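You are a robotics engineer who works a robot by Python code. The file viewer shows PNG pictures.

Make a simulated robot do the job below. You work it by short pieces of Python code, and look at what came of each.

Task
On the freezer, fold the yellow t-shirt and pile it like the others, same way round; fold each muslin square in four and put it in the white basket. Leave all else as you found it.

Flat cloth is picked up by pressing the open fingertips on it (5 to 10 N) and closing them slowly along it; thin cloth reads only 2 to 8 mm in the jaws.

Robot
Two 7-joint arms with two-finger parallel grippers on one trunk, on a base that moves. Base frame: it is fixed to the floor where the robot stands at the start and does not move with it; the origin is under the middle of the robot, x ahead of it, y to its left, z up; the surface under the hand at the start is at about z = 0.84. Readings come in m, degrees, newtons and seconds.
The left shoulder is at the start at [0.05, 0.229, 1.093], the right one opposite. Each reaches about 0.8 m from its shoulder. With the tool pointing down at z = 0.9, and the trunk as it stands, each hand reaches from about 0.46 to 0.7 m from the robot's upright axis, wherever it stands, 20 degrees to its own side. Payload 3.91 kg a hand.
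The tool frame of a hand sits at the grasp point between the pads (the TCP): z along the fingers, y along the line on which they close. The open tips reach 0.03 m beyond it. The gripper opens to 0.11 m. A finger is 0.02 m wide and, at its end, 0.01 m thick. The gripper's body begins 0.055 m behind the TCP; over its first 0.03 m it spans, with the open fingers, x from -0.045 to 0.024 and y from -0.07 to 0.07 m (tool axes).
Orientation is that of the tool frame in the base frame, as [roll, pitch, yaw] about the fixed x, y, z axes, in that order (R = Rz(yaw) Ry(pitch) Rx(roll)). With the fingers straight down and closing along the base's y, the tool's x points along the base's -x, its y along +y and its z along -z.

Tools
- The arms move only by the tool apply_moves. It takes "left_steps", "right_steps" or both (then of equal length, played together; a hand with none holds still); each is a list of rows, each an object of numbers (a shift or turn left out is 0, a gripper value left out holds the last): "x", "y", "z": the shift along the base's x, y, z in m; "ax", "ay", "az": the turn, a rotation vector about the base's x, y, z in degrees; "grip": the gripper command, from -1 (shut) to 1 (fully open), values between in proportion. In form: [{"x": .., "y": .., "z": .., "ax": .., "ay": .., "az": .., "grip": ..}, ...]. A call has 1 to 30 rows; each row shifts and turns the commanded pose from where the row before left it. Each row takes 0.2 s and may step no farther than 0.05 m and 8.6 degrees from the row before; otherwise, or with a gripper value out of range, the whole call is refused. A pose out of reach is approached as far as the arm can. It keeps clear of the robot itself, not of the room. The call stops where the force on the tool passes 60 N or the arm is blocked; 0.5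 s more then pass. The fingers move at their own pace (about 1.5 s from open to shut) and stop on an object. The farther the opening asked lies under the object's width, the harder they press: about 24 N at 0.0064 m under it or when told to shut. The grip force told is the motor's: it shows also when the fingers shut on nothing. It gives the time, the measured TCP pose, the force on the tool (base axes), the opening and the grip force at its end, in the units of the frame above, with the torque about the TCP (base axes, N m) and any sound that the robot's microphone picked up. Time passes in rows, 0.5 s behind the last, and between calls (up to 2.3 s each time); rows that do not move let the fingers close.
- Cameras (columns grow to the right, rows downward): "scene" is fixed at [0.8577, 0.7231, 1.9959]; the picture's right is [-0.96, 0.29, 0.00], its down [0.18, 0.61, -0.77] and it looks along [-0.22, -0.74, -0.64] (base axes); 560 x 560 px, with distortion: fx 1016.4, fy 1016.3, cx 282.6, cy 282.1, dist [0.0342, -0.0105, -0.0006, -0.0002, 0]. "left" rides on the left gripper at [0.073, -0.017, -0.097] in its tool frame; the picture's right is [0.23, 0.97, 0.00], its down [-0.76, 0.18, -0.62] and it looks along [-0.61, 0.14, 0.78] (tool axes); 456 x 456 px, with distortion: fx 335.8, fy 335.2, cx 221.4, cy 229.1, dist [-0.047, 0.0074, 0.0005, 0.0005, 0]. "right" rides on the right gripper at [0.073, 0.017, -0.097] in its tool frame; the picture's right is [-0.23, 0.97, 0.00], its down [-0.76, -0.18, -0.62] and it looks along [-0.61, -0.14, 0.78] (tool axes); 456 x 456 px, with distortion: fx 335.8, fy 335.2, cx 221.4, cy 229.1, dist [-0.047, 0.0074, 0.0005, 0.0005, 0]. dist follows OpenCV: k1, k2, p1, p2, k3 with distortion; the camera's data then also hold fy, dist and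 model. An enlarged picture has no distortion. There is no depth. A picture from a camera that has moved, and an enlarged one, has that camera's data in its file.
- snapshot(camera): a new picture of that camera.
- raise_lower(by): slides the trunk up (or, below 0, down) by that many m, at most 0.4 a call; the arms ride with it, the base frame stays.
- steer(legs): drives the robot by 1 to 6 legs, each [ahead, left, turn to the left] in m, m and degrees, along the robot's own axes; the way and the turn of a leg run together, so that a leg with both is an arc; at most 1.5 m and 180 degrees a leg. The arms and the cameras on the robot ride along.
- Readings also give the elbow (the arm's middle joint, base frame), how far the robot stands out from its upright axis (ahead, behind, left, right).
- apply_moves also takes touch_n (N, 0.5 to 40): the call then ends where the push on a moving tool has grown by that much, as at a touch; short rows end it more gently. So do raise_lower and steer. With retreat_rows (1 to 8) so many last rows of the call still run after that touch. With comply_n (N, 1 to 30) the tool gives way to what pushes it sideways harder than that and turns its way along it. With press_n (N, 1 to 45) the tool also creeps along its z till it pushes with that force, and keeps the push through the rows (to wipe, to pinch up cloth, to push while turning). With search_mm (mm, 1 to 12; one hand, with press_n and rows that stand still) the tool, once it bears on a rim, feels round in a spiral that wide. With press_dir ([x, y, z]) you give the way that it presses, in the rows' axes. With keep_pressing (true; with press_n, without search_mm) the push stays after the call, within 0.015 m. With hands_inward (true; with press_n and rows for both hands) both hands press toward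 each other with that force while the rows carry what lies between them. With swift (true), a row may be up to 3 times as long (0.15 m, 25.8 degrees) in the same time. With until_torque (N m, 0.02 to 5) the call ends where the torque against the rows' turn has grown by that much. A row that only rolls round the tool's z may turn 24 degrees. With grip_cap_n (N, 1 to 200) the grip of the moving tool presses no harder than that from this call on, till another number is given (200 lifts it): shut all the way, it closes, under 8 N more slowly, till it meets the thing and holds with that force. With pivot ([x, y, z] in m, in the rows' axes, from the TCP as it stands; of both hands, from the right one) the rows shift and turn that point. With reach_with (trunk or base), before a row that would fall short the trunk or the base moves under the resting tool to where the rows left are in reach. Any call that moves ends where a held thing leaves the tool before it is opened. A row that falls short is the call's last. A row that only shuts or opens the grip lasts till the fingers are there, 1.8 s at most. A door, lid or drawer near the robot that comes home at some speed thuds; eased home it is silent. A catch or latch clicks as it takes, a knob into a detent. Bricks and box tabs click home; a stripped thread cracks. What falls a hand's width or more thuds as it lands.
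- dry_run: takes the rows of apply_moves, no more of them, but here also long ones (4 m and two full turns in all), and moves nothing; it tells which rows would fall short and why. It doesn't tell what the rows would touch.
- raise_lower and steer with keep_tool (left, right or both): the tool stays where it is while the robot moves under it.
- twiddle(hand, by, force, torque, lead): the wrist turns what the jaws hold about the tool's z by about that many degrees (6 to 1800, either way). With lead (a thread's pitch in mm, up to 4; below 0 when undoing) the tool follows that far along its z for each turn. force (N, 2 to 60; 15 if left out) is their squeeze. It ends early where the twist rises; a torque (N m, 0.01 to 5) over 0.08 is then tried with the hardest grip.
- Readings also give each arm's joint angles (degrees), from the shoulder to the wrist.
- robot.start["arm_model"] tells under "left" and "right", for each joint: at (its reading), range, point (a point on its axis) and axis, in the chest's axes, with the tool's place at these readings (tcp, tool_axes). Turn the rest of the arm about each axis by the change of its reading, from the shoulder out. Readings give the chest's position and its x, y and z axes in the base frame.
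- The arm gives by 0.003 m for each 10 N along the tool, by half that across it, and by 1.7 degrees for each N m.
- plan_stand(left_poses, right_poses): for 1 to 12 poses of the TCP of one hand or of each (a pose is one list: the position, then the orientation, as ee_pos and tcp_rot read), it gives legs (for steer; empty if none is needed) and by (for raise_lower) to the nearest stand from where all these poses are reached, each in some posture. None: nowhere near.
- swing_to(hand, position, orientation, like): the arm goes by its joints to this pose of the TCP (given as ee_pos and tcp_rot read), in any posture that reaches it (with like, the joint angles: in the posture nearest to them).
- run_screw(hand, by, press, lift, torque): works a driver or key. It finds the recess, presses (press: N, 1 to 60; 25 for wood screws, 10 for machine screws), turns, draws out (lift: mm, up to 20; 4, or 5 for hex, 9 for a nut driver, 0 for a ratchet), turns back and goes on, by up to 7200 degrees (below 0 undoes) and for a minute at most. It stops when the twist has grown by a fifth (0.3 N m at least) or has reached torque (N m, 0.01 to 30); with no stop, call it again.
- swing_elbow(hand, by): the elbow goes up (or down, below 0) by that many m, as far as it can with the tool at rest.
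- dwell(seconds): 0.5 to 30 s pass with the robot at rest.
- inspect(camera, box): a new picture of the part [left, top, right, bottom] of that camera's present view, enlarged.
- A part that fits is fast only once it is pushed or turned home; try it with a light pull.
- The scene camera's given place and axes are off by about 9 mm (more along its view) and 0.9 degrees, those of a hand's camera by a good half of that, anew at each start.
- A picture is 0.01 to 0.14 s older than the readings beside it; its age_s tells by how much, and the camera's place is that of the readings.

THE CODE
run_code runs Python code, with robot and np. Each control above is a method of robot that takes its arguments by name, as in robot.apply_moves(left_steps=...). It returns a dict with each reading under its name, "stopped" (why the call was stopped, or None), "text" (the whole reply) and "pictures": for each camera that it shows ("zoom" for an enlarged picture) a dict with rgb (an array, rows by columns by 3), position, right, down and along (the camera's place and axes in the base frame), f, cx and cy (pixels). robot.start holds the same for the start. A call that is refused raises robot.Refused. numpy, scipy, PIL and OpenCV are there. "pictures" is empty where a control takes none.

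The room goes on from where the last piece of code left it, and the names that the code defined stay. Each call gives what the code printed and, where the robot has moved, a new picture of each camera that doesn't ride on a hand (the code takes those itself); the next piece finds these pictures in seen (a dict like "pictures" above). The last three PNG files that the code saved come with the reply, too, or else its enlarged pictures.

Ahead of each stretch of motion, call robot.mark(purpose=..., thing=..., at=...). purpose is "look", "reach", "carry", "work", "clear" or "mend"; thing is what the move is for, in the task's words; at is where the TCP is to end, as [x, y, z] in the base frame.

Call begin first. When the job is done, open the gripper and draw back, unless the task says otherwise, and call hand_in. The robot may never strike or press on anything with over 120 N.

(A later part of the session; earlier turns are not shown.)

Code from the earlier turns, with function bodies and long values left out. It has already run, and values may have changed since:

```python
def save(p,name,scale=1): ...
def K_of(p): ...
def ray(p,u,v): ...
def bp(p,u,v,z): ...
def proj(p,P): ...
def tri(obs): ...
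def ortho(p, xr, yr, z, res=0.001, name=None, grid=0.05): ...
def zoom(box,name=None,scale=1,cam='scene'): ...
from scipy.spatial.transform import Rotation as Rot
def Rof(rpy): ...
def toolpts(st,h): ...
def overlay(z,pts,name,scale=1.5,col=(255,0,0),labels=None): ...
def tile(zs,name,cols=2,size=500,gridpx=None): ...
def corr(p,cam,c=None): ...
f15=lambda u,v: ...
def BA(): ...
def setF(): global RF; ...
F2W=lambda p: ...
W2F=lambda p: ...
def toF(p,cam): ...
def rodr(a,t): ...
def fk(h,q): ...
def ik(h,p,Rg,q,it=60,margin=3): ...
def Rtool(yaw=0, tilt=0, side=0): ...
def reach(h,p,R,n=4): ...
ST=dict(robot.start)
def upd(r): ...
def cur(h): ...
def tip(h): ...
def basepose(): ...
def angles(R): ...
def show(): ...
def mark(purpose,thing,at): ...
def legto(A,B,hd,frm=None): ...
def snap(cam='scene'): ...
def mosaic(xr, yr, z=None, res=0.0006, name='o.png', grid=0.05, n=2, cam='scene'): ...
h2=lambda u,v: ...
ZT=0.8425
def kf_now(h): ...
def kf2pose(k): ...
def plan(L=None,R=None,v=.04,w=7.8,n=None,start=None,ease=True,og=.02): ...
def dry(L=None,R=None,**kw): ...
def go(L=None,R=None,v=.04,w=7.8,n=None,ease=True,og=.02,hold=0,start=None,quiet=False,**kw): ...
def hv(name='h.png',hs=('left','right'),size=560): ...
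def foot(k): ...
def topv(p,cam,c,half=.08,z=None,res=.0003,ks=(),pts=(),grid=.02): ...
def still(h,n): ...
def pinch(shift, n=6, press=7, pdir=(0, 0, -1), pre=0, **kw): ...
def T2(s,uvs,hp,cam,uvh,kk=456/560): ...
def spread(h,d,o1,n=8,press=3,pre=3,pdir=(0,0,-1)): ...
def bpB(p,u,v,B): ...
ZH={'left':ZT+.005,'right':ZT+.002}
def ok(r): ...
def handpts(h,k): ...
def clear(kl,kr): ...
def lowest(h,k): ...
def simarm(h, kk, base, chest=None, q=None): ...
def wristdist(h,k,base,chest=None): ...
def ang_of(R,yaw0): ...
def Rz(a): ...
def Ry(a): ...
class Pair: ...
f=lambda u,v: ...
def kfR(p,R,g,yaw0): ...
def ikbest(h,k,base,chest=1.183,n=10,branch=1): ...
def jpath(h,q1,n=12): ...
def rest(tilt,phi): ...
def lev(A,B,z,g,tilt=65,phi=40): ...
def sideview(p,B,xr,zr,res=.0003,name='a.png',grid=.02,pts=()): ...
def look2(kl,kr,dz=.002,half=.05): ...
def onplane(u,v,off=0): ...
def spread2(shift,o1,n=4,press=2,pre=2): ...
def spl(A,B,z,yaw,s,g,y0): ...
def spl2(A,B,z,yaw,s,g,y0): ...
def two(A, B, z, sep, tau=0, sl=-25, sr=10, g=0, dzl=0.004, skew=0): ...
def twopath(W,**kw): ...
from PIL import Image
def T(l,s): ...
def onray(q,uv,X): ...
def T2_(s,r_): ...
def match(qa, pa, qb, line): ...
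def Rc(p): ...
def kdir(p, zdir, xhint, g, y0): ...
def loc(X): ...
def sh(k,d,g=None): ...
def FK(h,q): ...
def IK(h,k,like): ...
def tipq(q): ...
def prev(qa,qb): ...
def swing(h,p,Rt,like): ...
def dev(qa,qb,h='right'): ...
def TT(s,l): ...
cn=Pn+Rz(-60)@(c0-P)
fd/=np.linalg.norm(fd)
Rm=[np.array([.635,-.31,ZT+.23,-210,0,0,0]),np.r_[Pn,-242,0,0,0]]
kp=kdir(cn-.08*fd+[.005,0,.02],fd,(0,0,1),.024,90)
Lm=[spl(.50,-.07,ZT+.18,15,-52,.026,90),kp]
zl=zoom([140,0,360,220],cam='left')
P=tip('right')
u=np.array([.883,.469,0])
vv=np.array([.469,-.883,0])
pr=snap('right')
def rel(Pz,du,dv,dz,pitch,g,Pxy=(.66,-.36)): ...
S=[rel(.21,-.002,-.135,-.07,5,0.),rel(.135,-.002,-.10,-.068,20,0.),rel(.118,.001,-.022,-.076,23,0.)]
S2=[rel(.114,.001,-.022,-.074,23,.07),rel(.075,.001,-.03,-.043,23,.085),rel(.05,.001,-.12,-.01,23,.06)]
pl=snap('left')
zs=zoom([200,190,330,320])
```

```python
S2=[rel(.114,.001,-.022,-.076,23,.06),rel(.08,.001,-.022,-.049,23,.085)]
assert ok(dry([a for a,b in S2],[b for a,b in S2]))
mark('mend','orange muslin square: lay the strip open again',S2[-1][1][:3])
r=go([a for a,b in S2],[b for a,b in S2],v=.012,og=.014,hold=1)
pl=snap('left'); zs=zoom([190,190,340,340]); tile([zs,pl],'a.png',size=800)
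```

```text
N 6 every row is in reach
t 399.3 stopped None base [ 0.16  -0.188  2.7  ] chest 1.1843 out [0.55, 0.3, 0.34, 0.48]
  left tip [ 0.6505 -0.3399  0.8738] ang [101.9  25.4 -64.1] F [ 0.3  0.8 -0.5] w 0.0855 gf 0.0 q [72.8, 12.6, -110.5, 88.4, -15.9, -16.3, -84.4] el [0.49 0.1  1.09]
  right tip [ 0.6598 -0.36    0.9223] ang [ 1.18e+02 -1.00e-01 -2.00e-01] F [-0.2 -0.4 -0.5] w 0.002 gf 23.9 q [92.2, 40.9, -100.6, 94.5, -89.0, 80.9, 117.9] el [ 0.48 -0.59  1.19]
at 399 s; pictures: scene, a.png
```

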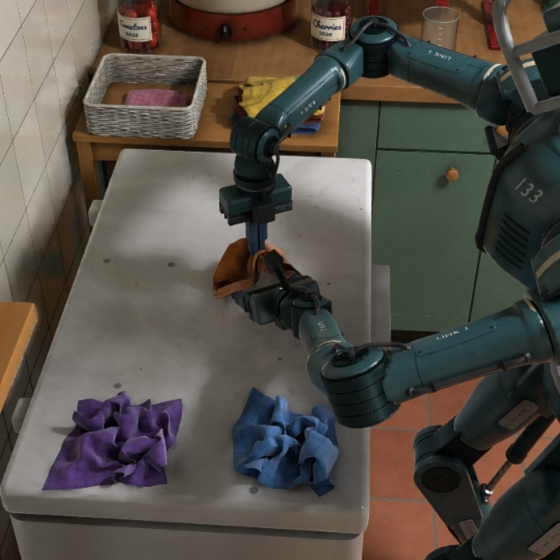

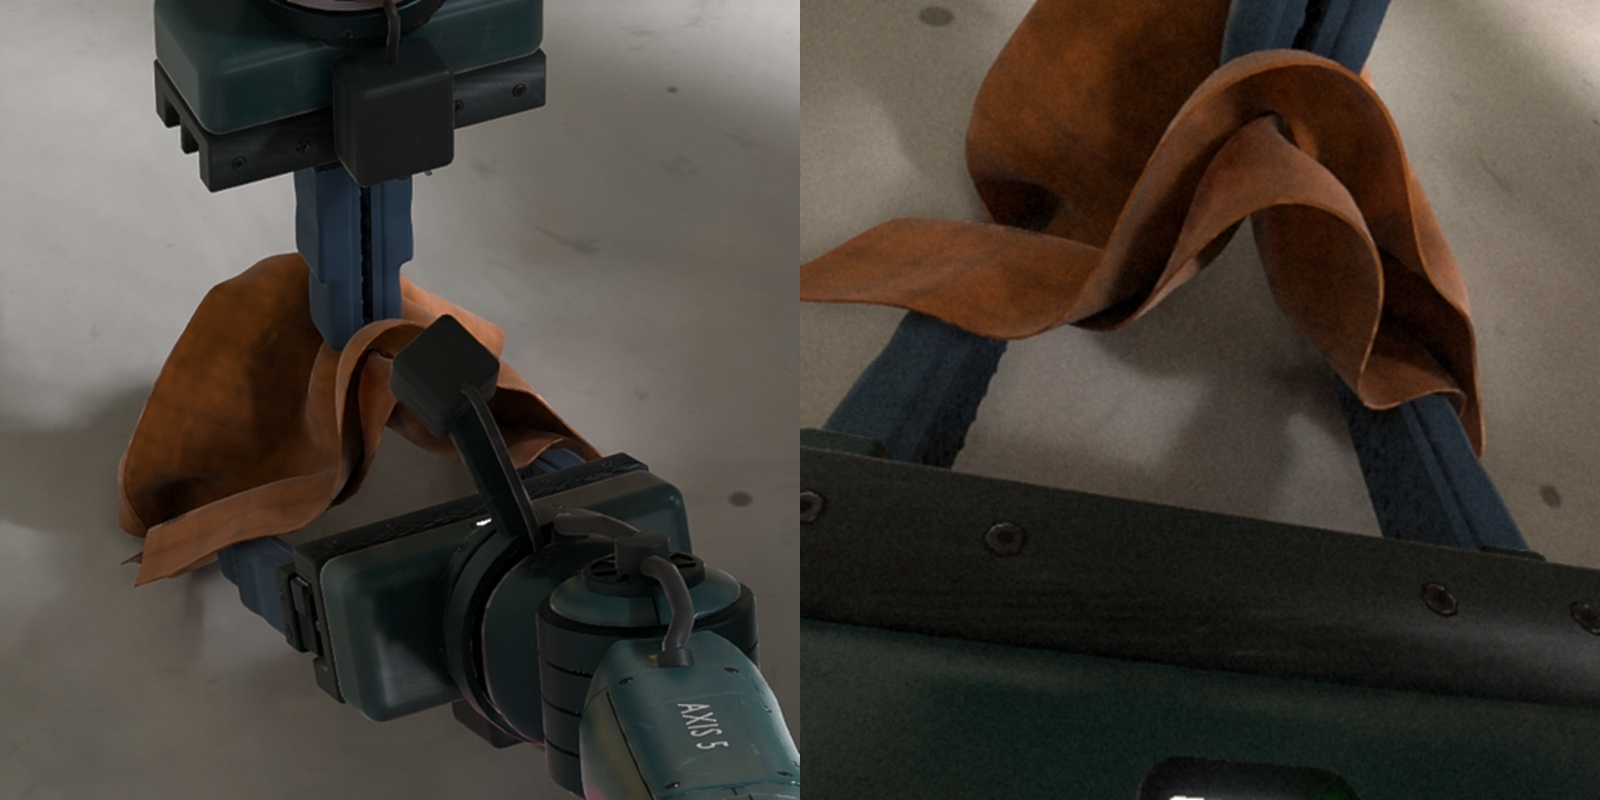

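```python
S3=[rel(.06,.001,-.04,-.033,23,.10),rel(.045,.001,-.11,-.012,23,.10),rel(.03,-.02,-.19,.06,35,.06)]
print([(round(clear(a,b),3),round(lowest('left',a)-ZT,3)) for a,b in S3])
assert ok(dry([a for a,b in S3],[b for a,b in S3]))
mark('mend','orange muslin square: lay the strip open again',S3[-1][1][:3])
r=go([a for a,b in S3],[b for a,b in S3],v=.025,hold=1)
pl=snap('left'); zs=zoom([190,190,340,340]); tile([zs,pl],'a.png',size=800)
```

```text
[(np.float64(0.058), np.float64(0.019)), (np.float64(0.108), np.float64(0.025)), (np.float64(0.143), np.float64(0.102))]
N 7 every row is in reach
t 401.8 stopped None base [ 0.16  -0.188  2.7  ] chest 1.1842 out [0.55, 0.3, 0.46, 0.48]
  left tip [ 0.5533 -0.2015  0.9319] ang [106.7  22.6 -51.6] F [ 0.5  0.6 -0.2] w 0.0596 gf 0.1 q [99.4, 34.2, -128.1, 127.2, 3.4, -25.2, -91.9] el [0.46 0.21 1.22]
  right tip [ 0.6597 -0.3598  0.8729] ang [ 1.181e+02 -1.000e-01  3.000e-01] F [ 0.  -0.4 -0.1] w 0.002 gf 23.7 q [87.0, 40.0, -102.3, 92.4, -92.7, 75.7, 117.4] el [ 0.48 -0.59  1.17]
at 402 s; pictures: scene, a.png
```

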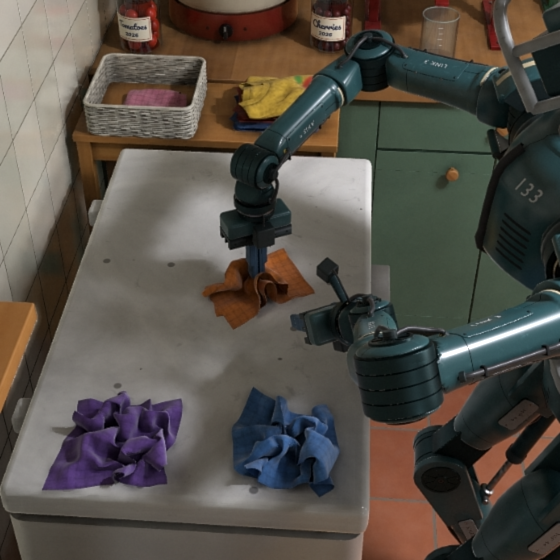

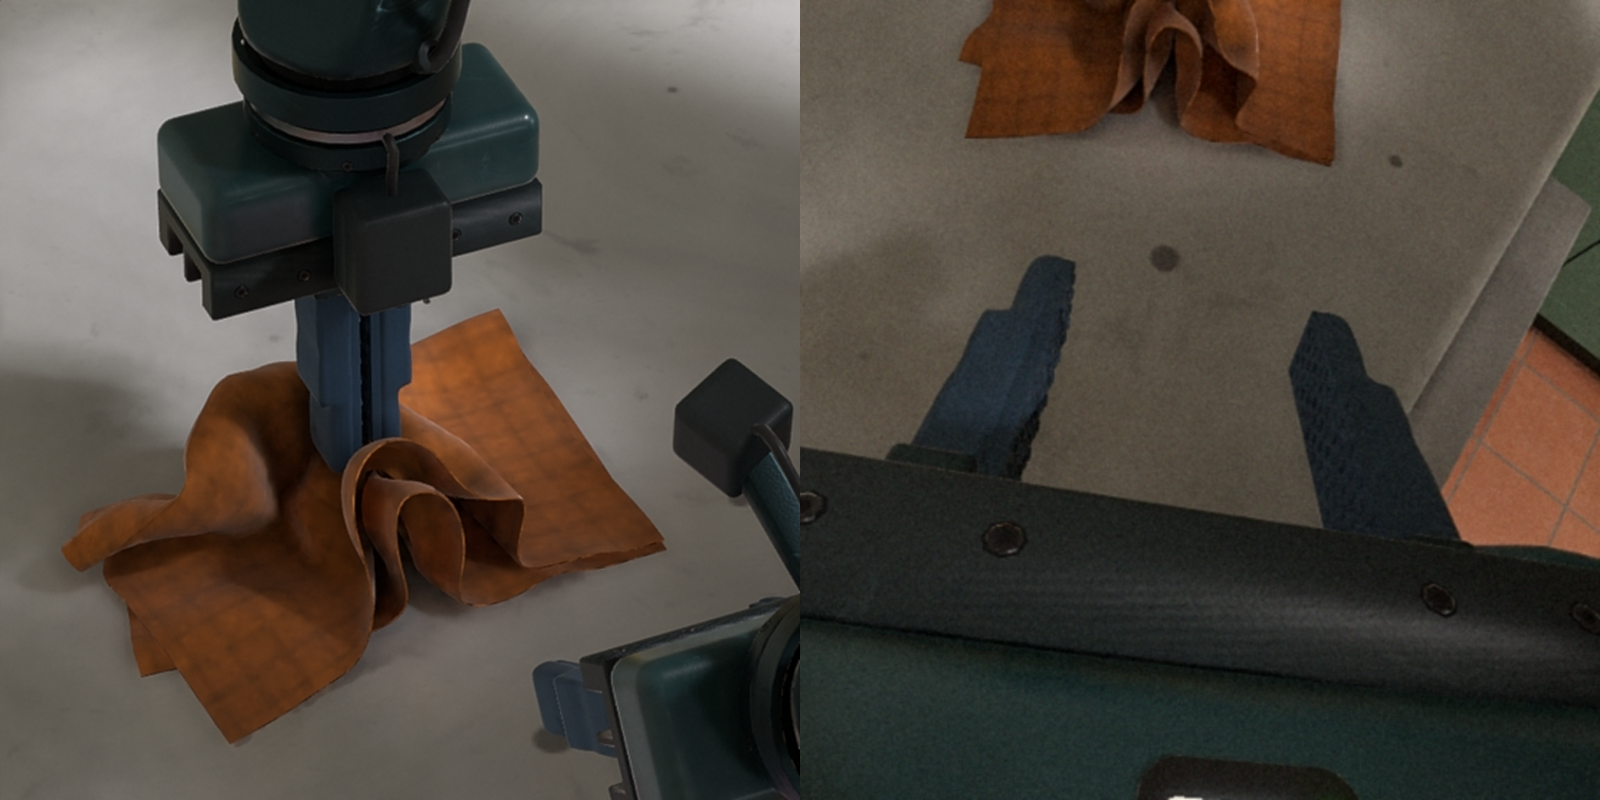

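```python
k=np.array([.66,-.36,.8505,-242,0,0,0.])
mark('mend','orange muslin square: lay the strip open again',k[:3])
r=go(None,[k],v=.012,quiet=True)
k1=k.copy(); k1[6]=.05; k1[2]=.849
r=go(None,[k1],og=.012,hold=1,grip_cap_n=200)
pr=snap('right'); zs=zoom([190,190,340,340]); tile([zs,pr],'a.png',size=800)
```

```text
t 404.2 stopped None base [ 0.16  -0.188  2.7  ] chest 1.1842 out [0.55, 0.3, 0.46, 0.48]
  left tip [ 0.5534 -0.2016  0.9319] ang [106.7  22.6 -51.6] F [ 0.5  0.7 -0.3] w 0.0596 gf 0.1 q [99.4, 34.2, -128.1, 127.2, 3.4, -25.2, -91.9] el [0.46 0.21 1.22]
  right tip [ 0.6603 -0.3605  0.8478] ang [ 1.179e+02 -0.000e+00 -1.000e-01] F [-0.2 -0.3 -0.1] w 0.0499 gf 0.1 q [84.5, 39.0, -103.2, 90.8, -94.7, 73.5, 117.7] el [ 0.48 -0.59  1.16]
at 404 s; pictures: scene, a.png
```

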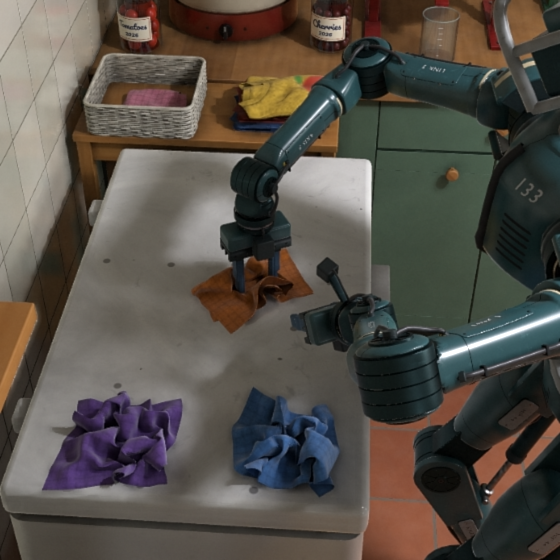

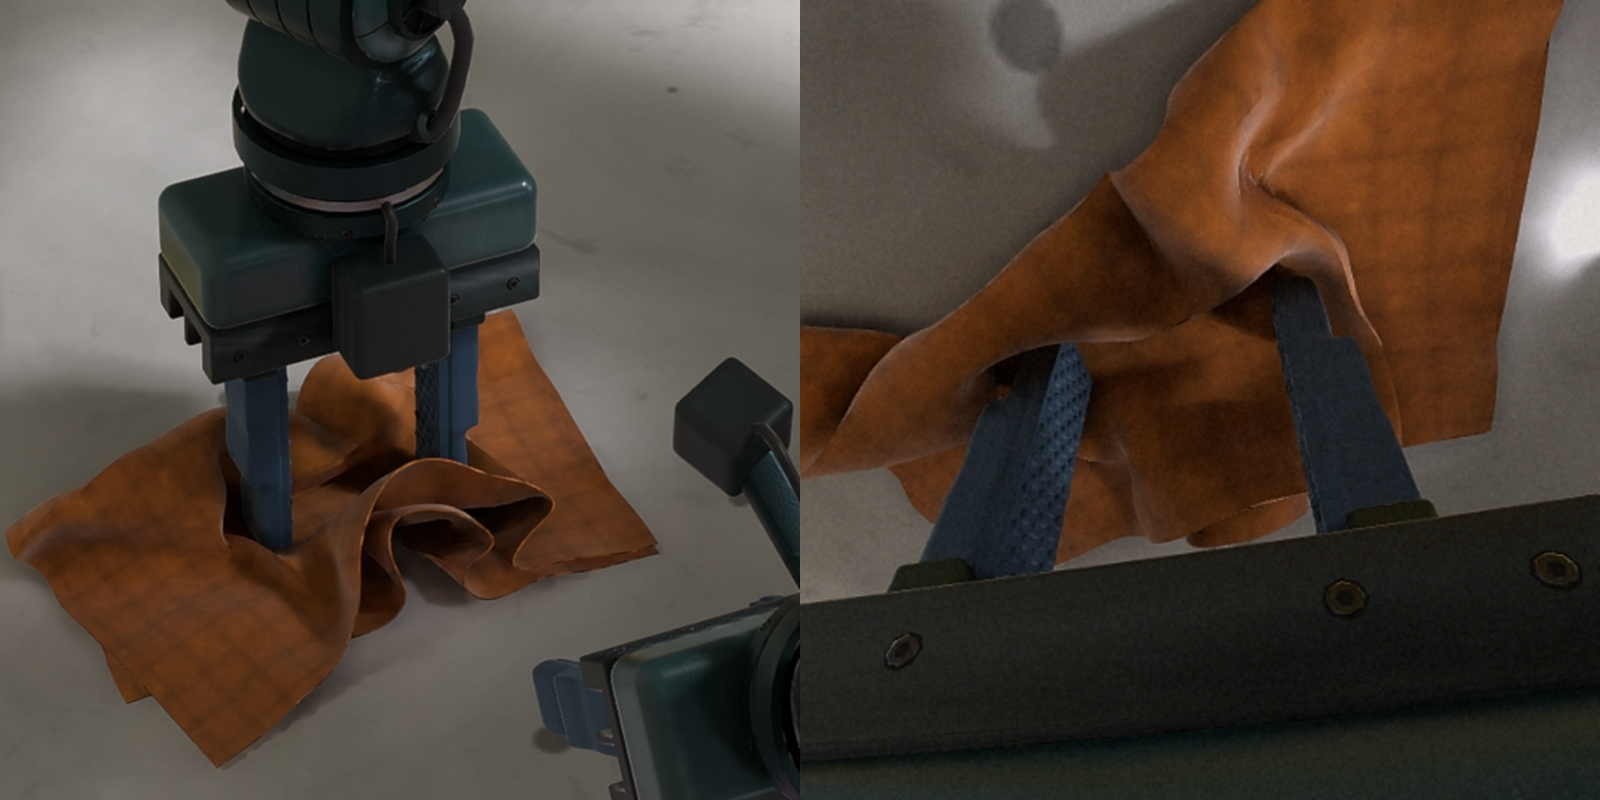

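```python
ka=np.array([.66,-.36,ZT+.05,-242,0,0,.05]); kb=np.array([.62,-.43,ZT+.12,-200,0,5,.035])
assert ok(dry(None,[ka,kb]))
mark('clear','orange muslin square',kb[:3])
r=go(None,[ka,kb],hold=1)
q,im=mosaic((.50,.82),(-.53,-.19),res=.0004,z=ZT+.004,grid=.02)
pr=snap('right'); zs=zoom([180,215,330,365]); tile([zs,pr],'a.png',size=800)
```

```text
N 11 every row is in reach
t 407.1 stopped None base [ 0.16  -0.188  2.7  ] chest 1.1834 out [0.53, 0.3, 0.46, 0.55]
  left tip [ 0.5535 -0.2015  0.9318] ang [106.7  22.6 -51.6] F [ 0.6  0.6 -0.2] w 0.0596 gf 0.0 q [99.5, 34.2, -128.1, 127.2, 3.5, -25.2, -91.9] el [0.46 0.21 1.22]
  right tip [ 0.6196 -0.43    0.9628] ang [160.2  -0.3   5.1] F [-0.3 -0.4 -0.6] w 0.0338 gf 0.1 q [95.8, 58.8, -97.6, 105.7, -84.2, 83.0, 68.8] el [ 0.41 -0.66  1.2 ]
at 407 s; pictures: scene, o.png, a.png
```

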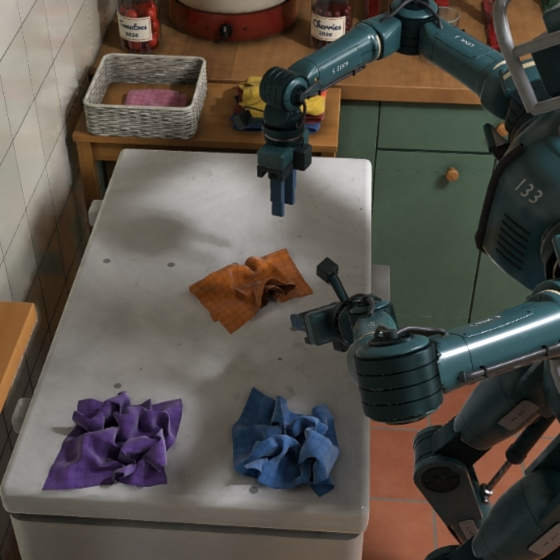

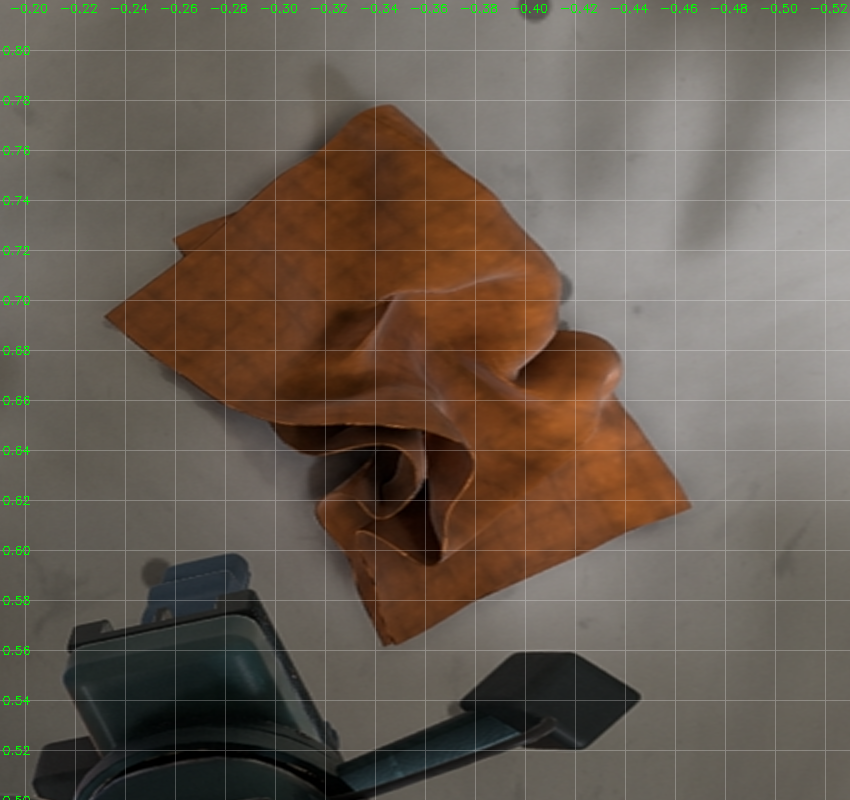

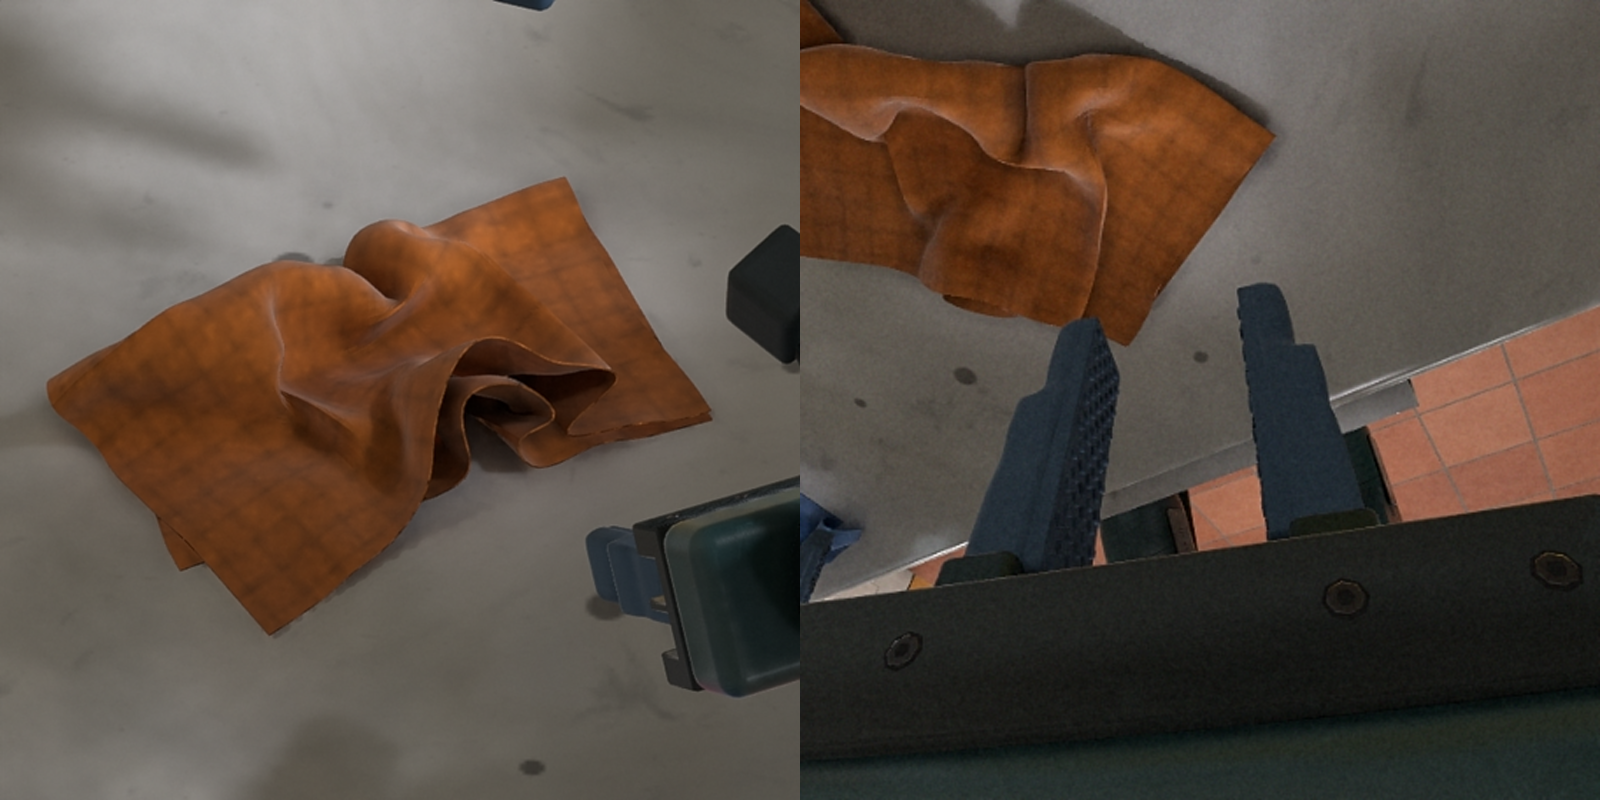

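```python
hm=np.array([.592,-.411,0]); nin=np.array([.914,.405,0])
kp=np.r_[(hm+.017*nin)[:2],ZT+.05,-246,0,0,.022]
kp2=np.r_[(hm+.017*nin)[:2],ZT+.05,-66,0,0,.022]
Lp=[spl(.51,-.08,ZT+.13,5,-45,.04,90),np.array([.44,.03,ZT+.15,90,-4,-15,.03])]
for k in(kp,kp2):
    km=(kf_now('right')+k)/2; km[2]=ZT+.10
    print(k[3]); dry(Lp,[km,k])
```

```text
-246.0
N 10 every row is in reach
-66.0
N 19 every row is in reach
at 407 s; pictures: scene
```

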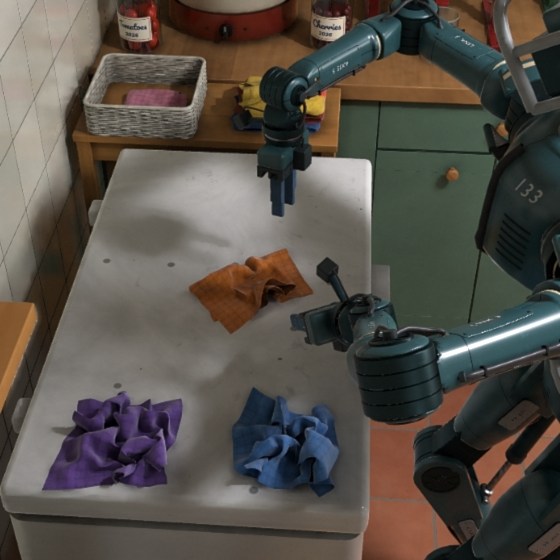

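```python
k=kp2; km=(kf_now('right')+k)/2; km[2]=ZT+.10
mark('reach','orange muslin square: end of the strip',k[:3]-[0,0,.045])
r=go(Lp,[km,k],hold=1)
pr=snap('right'); kk=k.copy(); kk[2]=.848
im=topv(pr,'right',kk,z=ZH['right']+.003,half=.08,res=.0002,ks=[kk],grid=.01); Image.fromarray(im).save('a.png')
```

```text
t 411.4 stopped None base [ 0.16  -0.188  2.7  ] chest 1.1839 out [0.5, 0.3, 0.58, 0.53]
  left tip [0.4399 0.03   0.9931] ang [ 90.2  -3.9 -14.8] F [-0.1  0.5  0.1] w 0.0302 gf 0.1 q [134.6, 68.9, -133.8, 137.4, -69.0, 68.1, -34.6] el [0.29 0.33 1.26]
  right tip [ 0.6074 -0.4044  0.8923] ang [-66.1  -0.2   0.4] F [ 0.1 -0.4 -0.4] w 0.0218 gf 0.1 q [89.7, 52.8, -102.9, 107.6, -93.9, 77.4, -56.1] el [ 0.44 -0.64  1.18]
at 411 s; pictures: scene, a.png
```

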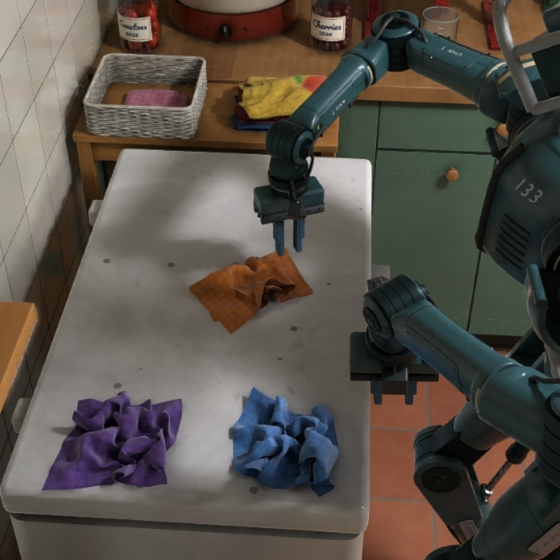

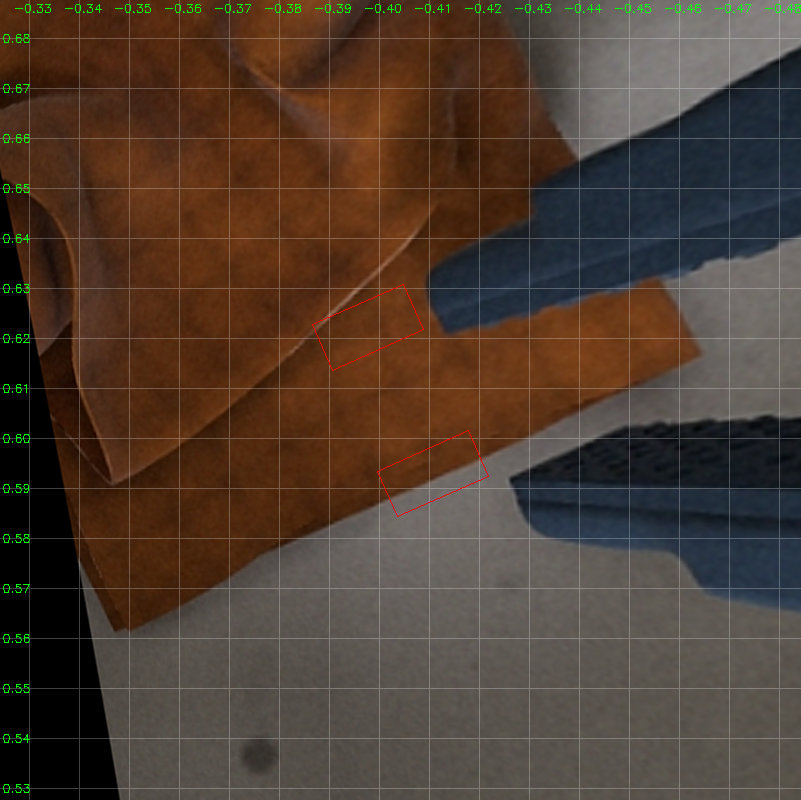

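```python
hd=np.array([.405,-.914,0])
k=np.r_[(hm+.0185*nin+.004*hd)[:2],.8515,-66,0,0,.022]
r=go(None,[k],v=.025,quiet=True)
mark('work','orange muslin square: second fold',k[:3])
r=pinch({'right':(0,0)},n=3,pre=3,press=7,grip_cap_n=200)
pr=snap('right'); zs=zoom([220,215,340,335]); tile([zs,pr],'a.png',size=800)
```

```text
t 419.6 stopped None base [ 0.16  -0.188  2.7  ] chest 1.1839 out [0.5, 0.3, 0.58, 0.52]
  left tip [0.4395 0.0302 0.9931] ang [ 90.2  -3.9 -14.8] F [-0.1  0.5  0.1] w 0.0302 gf 0.0 q [134.6, 68.8, -133.8, 137.4, -68.9, 68.1, -34.6] el [0.29 0.33 1.26]
  right tip [ 0.6111 -0.4069  0.8471] ang [-66.1   0.3   0. ] F [0.7 0.2 7.1] w 0.0 gf 12.5 q [84.5, 51.3, -104.6, 104.4, -98.5, 72.5, -56.4] el [ 0.44 -0.64  1.16]
at 420 s; pictures: scene, a.png
```

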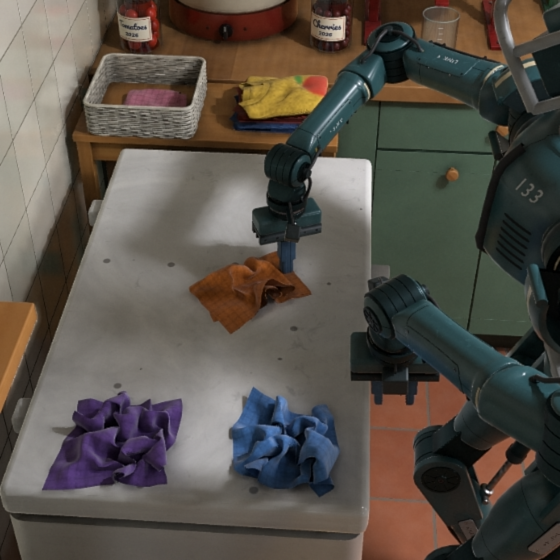

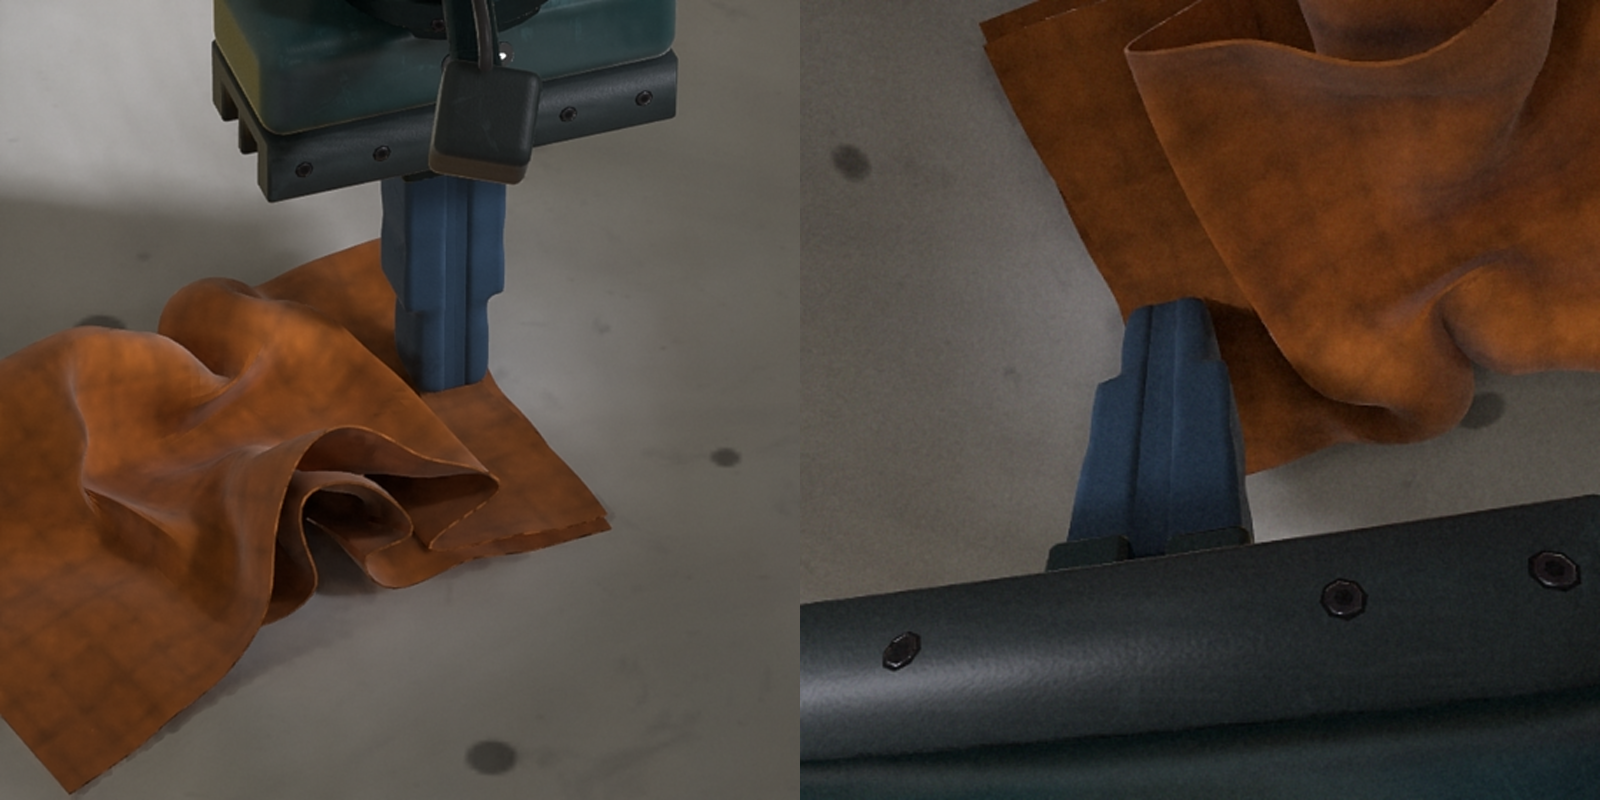

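```python
k0=kf_now('right'); Rt0=Rtool(*k0[3:6])
Rtl=Rot.from_rotvec(np.radians(6)*hd).as_matrix()@Rt0; print('fingers point',Rtl[:,2]@nin)
k1=kfR(k0[:3]+[0,0,.0018],Rtl,0.,-66); k2=kfR(k0[:3]+.016*nin+[0,0,.0034],Rtl,.033,-66); k3=kfR(k0[:3]+.0163*nin+[0,0,.001],Rt0,.033,-66)
mark('mend','orange muslin square: end of the strip',k3[:3])
r=go(None,[k1,k2],og=.009,w=6,hold=1)
pr=snap('right'); zs=zoom([220,215,340,335]); tile([zs,pr],'a.png',size=800)
```

```text
fingers point 0.10967229641889328
t 421.4 stopped None base [ 0.16  -0.188  2.7  ] chest 1.1839 out [0.51, 0.3, 0.58, 0.53]
  left tip [0.4394 0.0301 0.9931] ang [ 90.2  -3.9 -14.8] F [-0.2  0.7 -0.2] w 0.0302 gf 0.0 q [134.6, 68.8, -133.8, 137.4, -68.9, 68.1, -34.6] el [0.29 0.33 1.26]
  right tip [ 0.6247 -0.4011  0.8496] ang [-66.    5.5   2. ] F [-1.5 -0.7  6. ] w 0.0333 gf 0.2 q [84.0, 52.4, -103.9, 106.0, -102.8, 68.7, -54.7] el [ 0.44 -0.64  1.16]
at 421 s; pictures: scene, a.png
```

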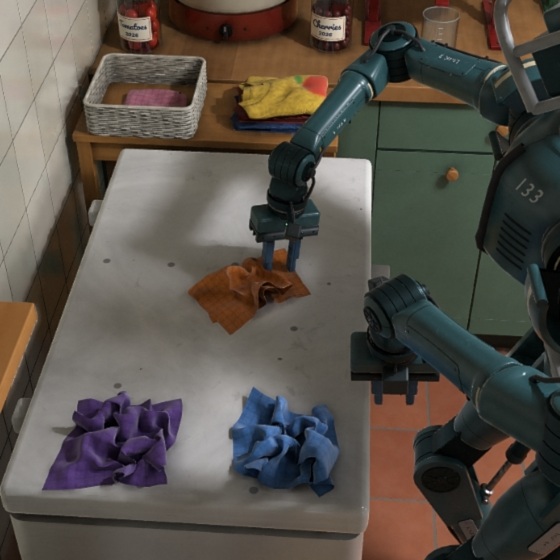

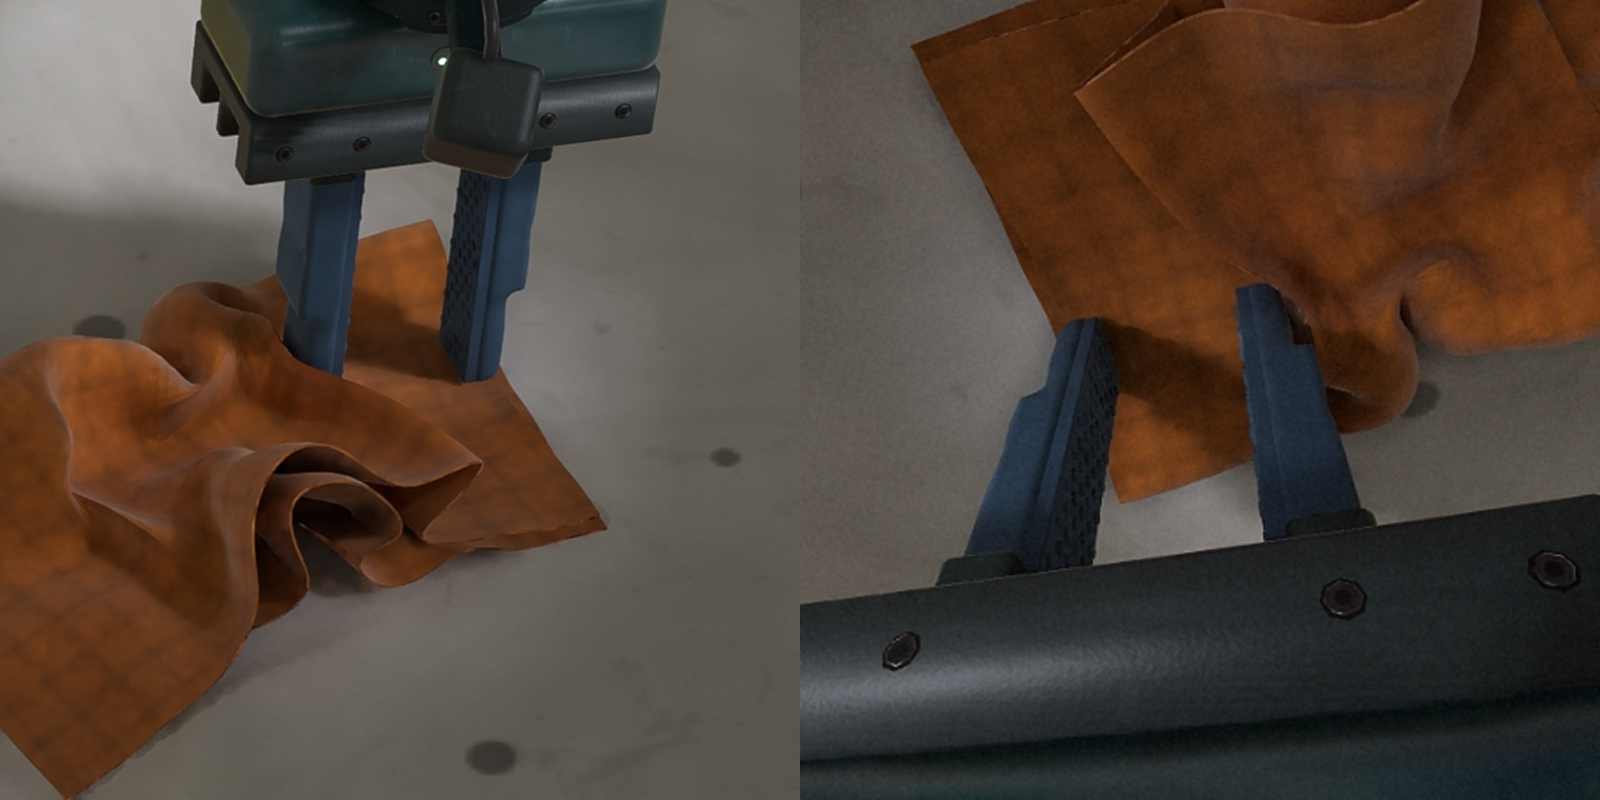

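```python
k=kf_now('right'); k3=kfR(k[:3]+.0015*nin+[0,0,-.0015],Rt0,.033,-66)
r=go(None,[k3],quiet=True)
r=pinch({'right':(0,0)},n=4,pre=2,press=8)
pr=snap('right'); zs=zoom([220,215,340,335]); tile([zs,pr],'a.png',size=800)
```

```text
t 424.5 stopped None base [ 0.16  -0.188  2.7  ] chest 1.1839 out [0.52, 0.3, 0.58, 0.52]
  left tip [0.4394 0.0302 0.9931] ang [ 90.2  -3.9 -14.8] F [0.2 0.5 0. ] w 0.0302 gf 0.3 q [134.6, 68.8, -133.8, 137.4, -68.9, 68.1, -34.6] el [0.29 0.33 1.26]
  right tip [ 0.6272 -0.3998  0.8469] ang [-66.3   0.8   0.4] F [-0.3  0.3  7.7] w 0.002 gf 23.8 q [84.0, 49.0, -103.6, 100.9, -98.0, 72.3, -57.5] el [ 0.45 -0.63  1.16]
at 425 s; pictures: scene, a.png
```

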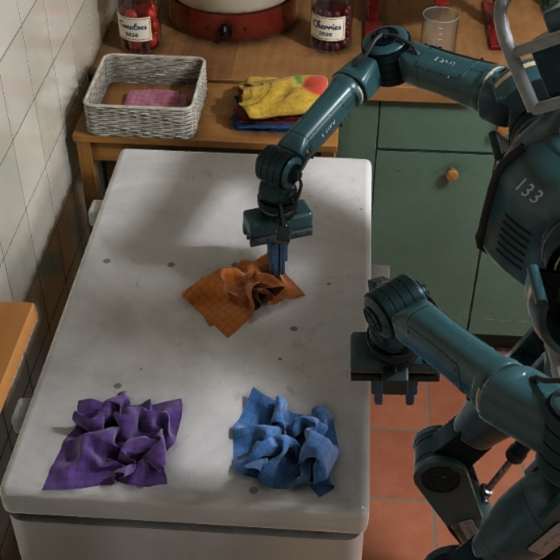

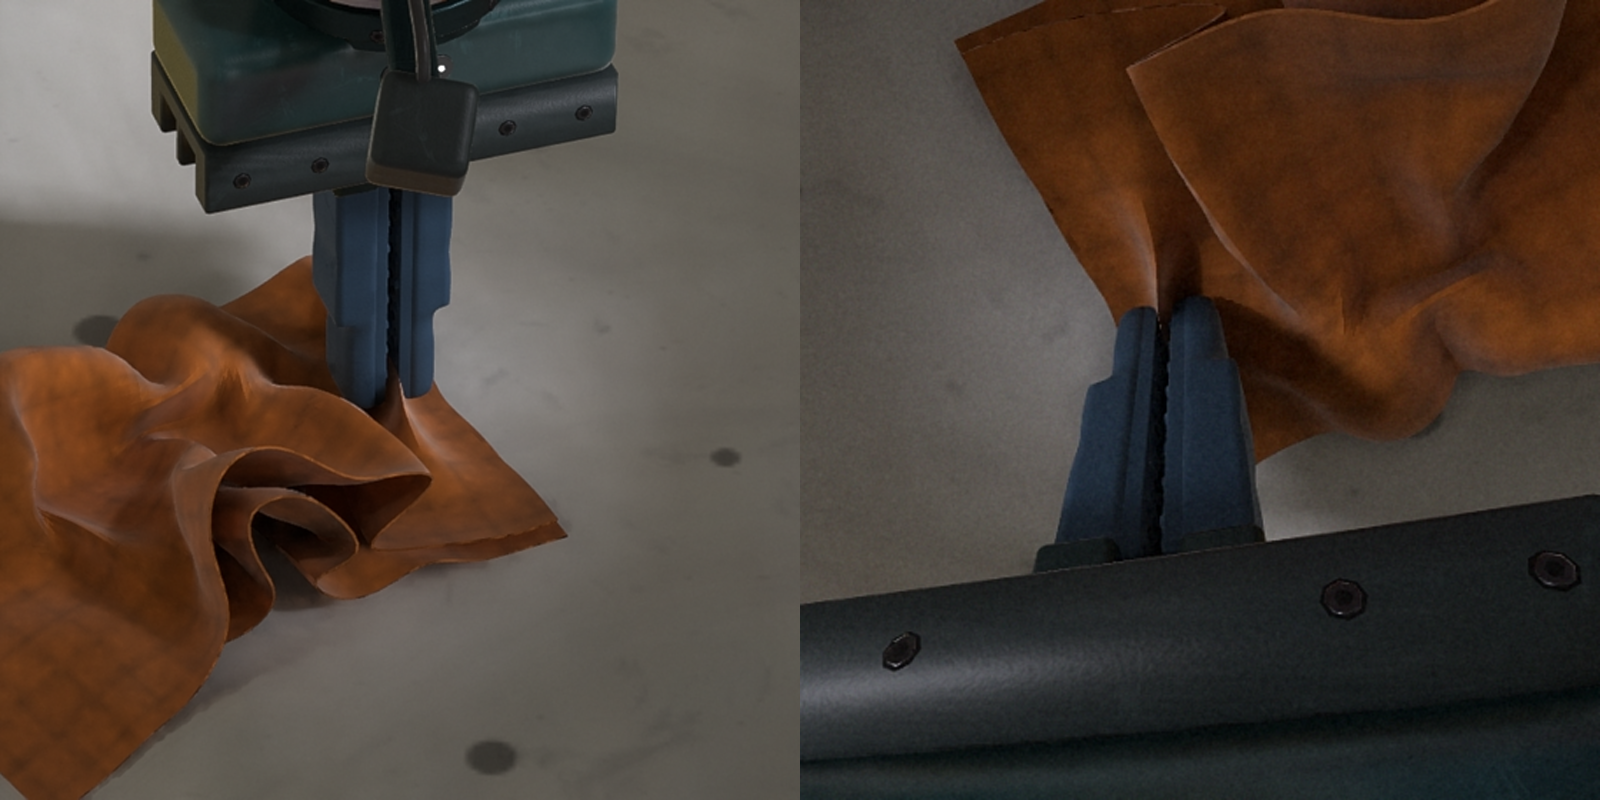

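```python
k=kf_now('right'); k1=np.r_[k[:2]-.008*nin[:2],ZT+.045,-68,0,0,0]
mark('work','orange muslin square: second fold',k1[:3])
r=go(None,[k1],v=.015,hold=1,grip_cap_n=20)
pr=snap('right'); zs=zoom([220,215,340,335]); tile([zs,pr],'a.png',size=800)
```

```text
t 425.8 stopped None base [ 0.16  -0.188  2.7  ] chest 1.1839 out [0.51, 0.3, 0.58, 0.52]
  left tip [0.4398 0.0299 0.9931] ang [ 90.2  -4.  -14.8] F [0.2 0.6 0.1] w 0.0302 gf 0.0 q [134.6, 68.8, -133.8, 137.4, -68.9, 68.1, -34.6] el [0.29 0.33 1.26]
  right tip [ 0.6198 -0.4031  0.8829] ang [-67.9  -0.1  -0. ] F [ 0.3 -0.4 -0.5] w 0.002 gf 24.3 q [87.5, 51.0, -101.6, 104.1, -94.8, 77.4, -55.6] el [ 0.44 -0.64  1.17]
at 426 s; pictures: scene, a.png
```

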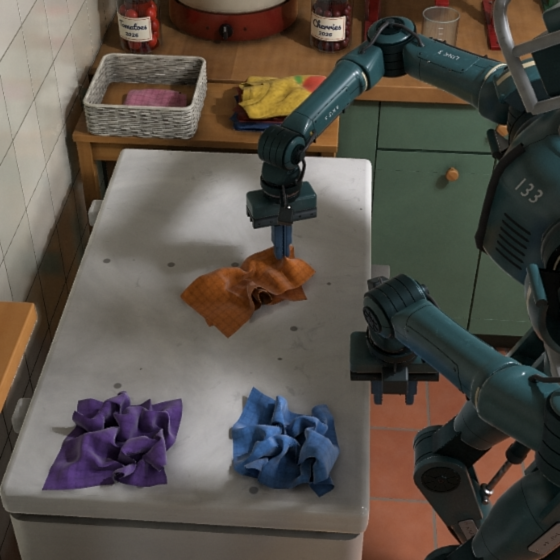

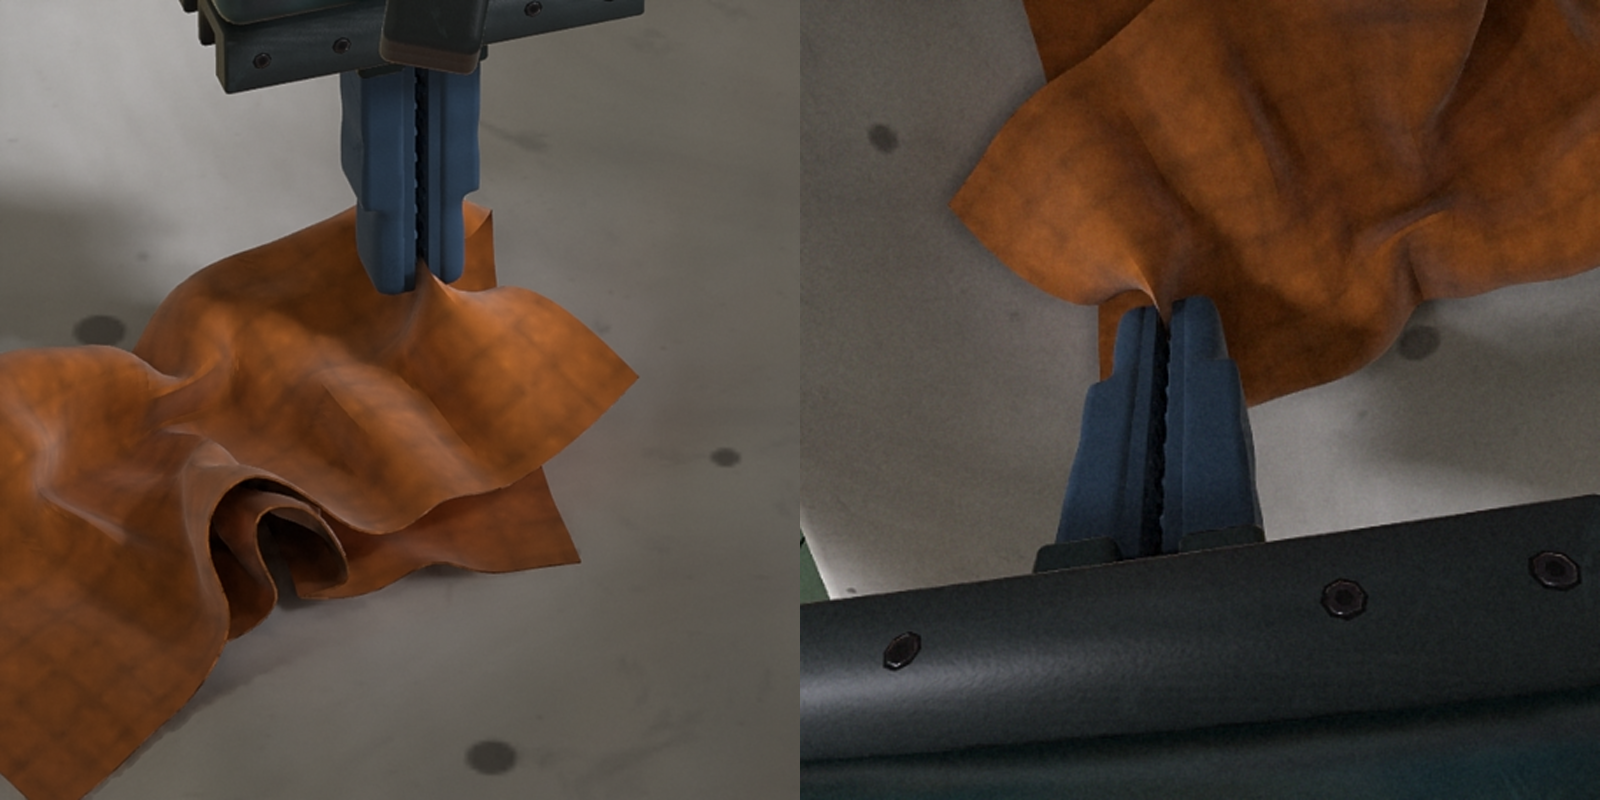

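```python
kb=np.r_[k[:2]+.001*nin[:2],.8505,-66,0,0,0]
mark('mend','orange muslin square: end of the strip',kb[:3])
r=go(None,[kb],v=.015,quiet=True)
ko=kb.copy(); ko[:3]+=.017*nin; ko[6]=.038; ko[2]=.853
r=go(None,[ko],og=.012,hold=1,grip_cap_n=200)
m0=np.array(ST['right_moment']); print(m0)
pr=snap('right'); zs=zoom([220,215,340,335]); tile([zs,pr],'a.png',size=800)
```

```text
t 428.4 stopped None base [ 0.16  -0.188  2.7  ] chest 1.1839 out [0.53, 0.3, 0.58, 0.5]
  left tip [0.4398 0.03   0.993 ] ang [ 90.2  -4.  -14.8] F [0.4 0.7 0.1] w 0.0302 gf 0.1 q [134.6, 68.8, -133.8, 137.4, -68.9, 68.1, -34.6] el [0.29 0.33 1.26]
  right tip [ 0.6446 -0.3918  0.8529] ang [-66.1   0.3  -0.1] F [-0.2 -0.7 -0.3] w 0.0376 gf 0.1 q [84.0, 45.8, -101.9, 96.4, -96.4, 74.3, -59.3] el [ 0.46 -0.61  1.16]
[ 0.1  -0.04 -0.02]
at 428 s; pictures: scene, a.png
```

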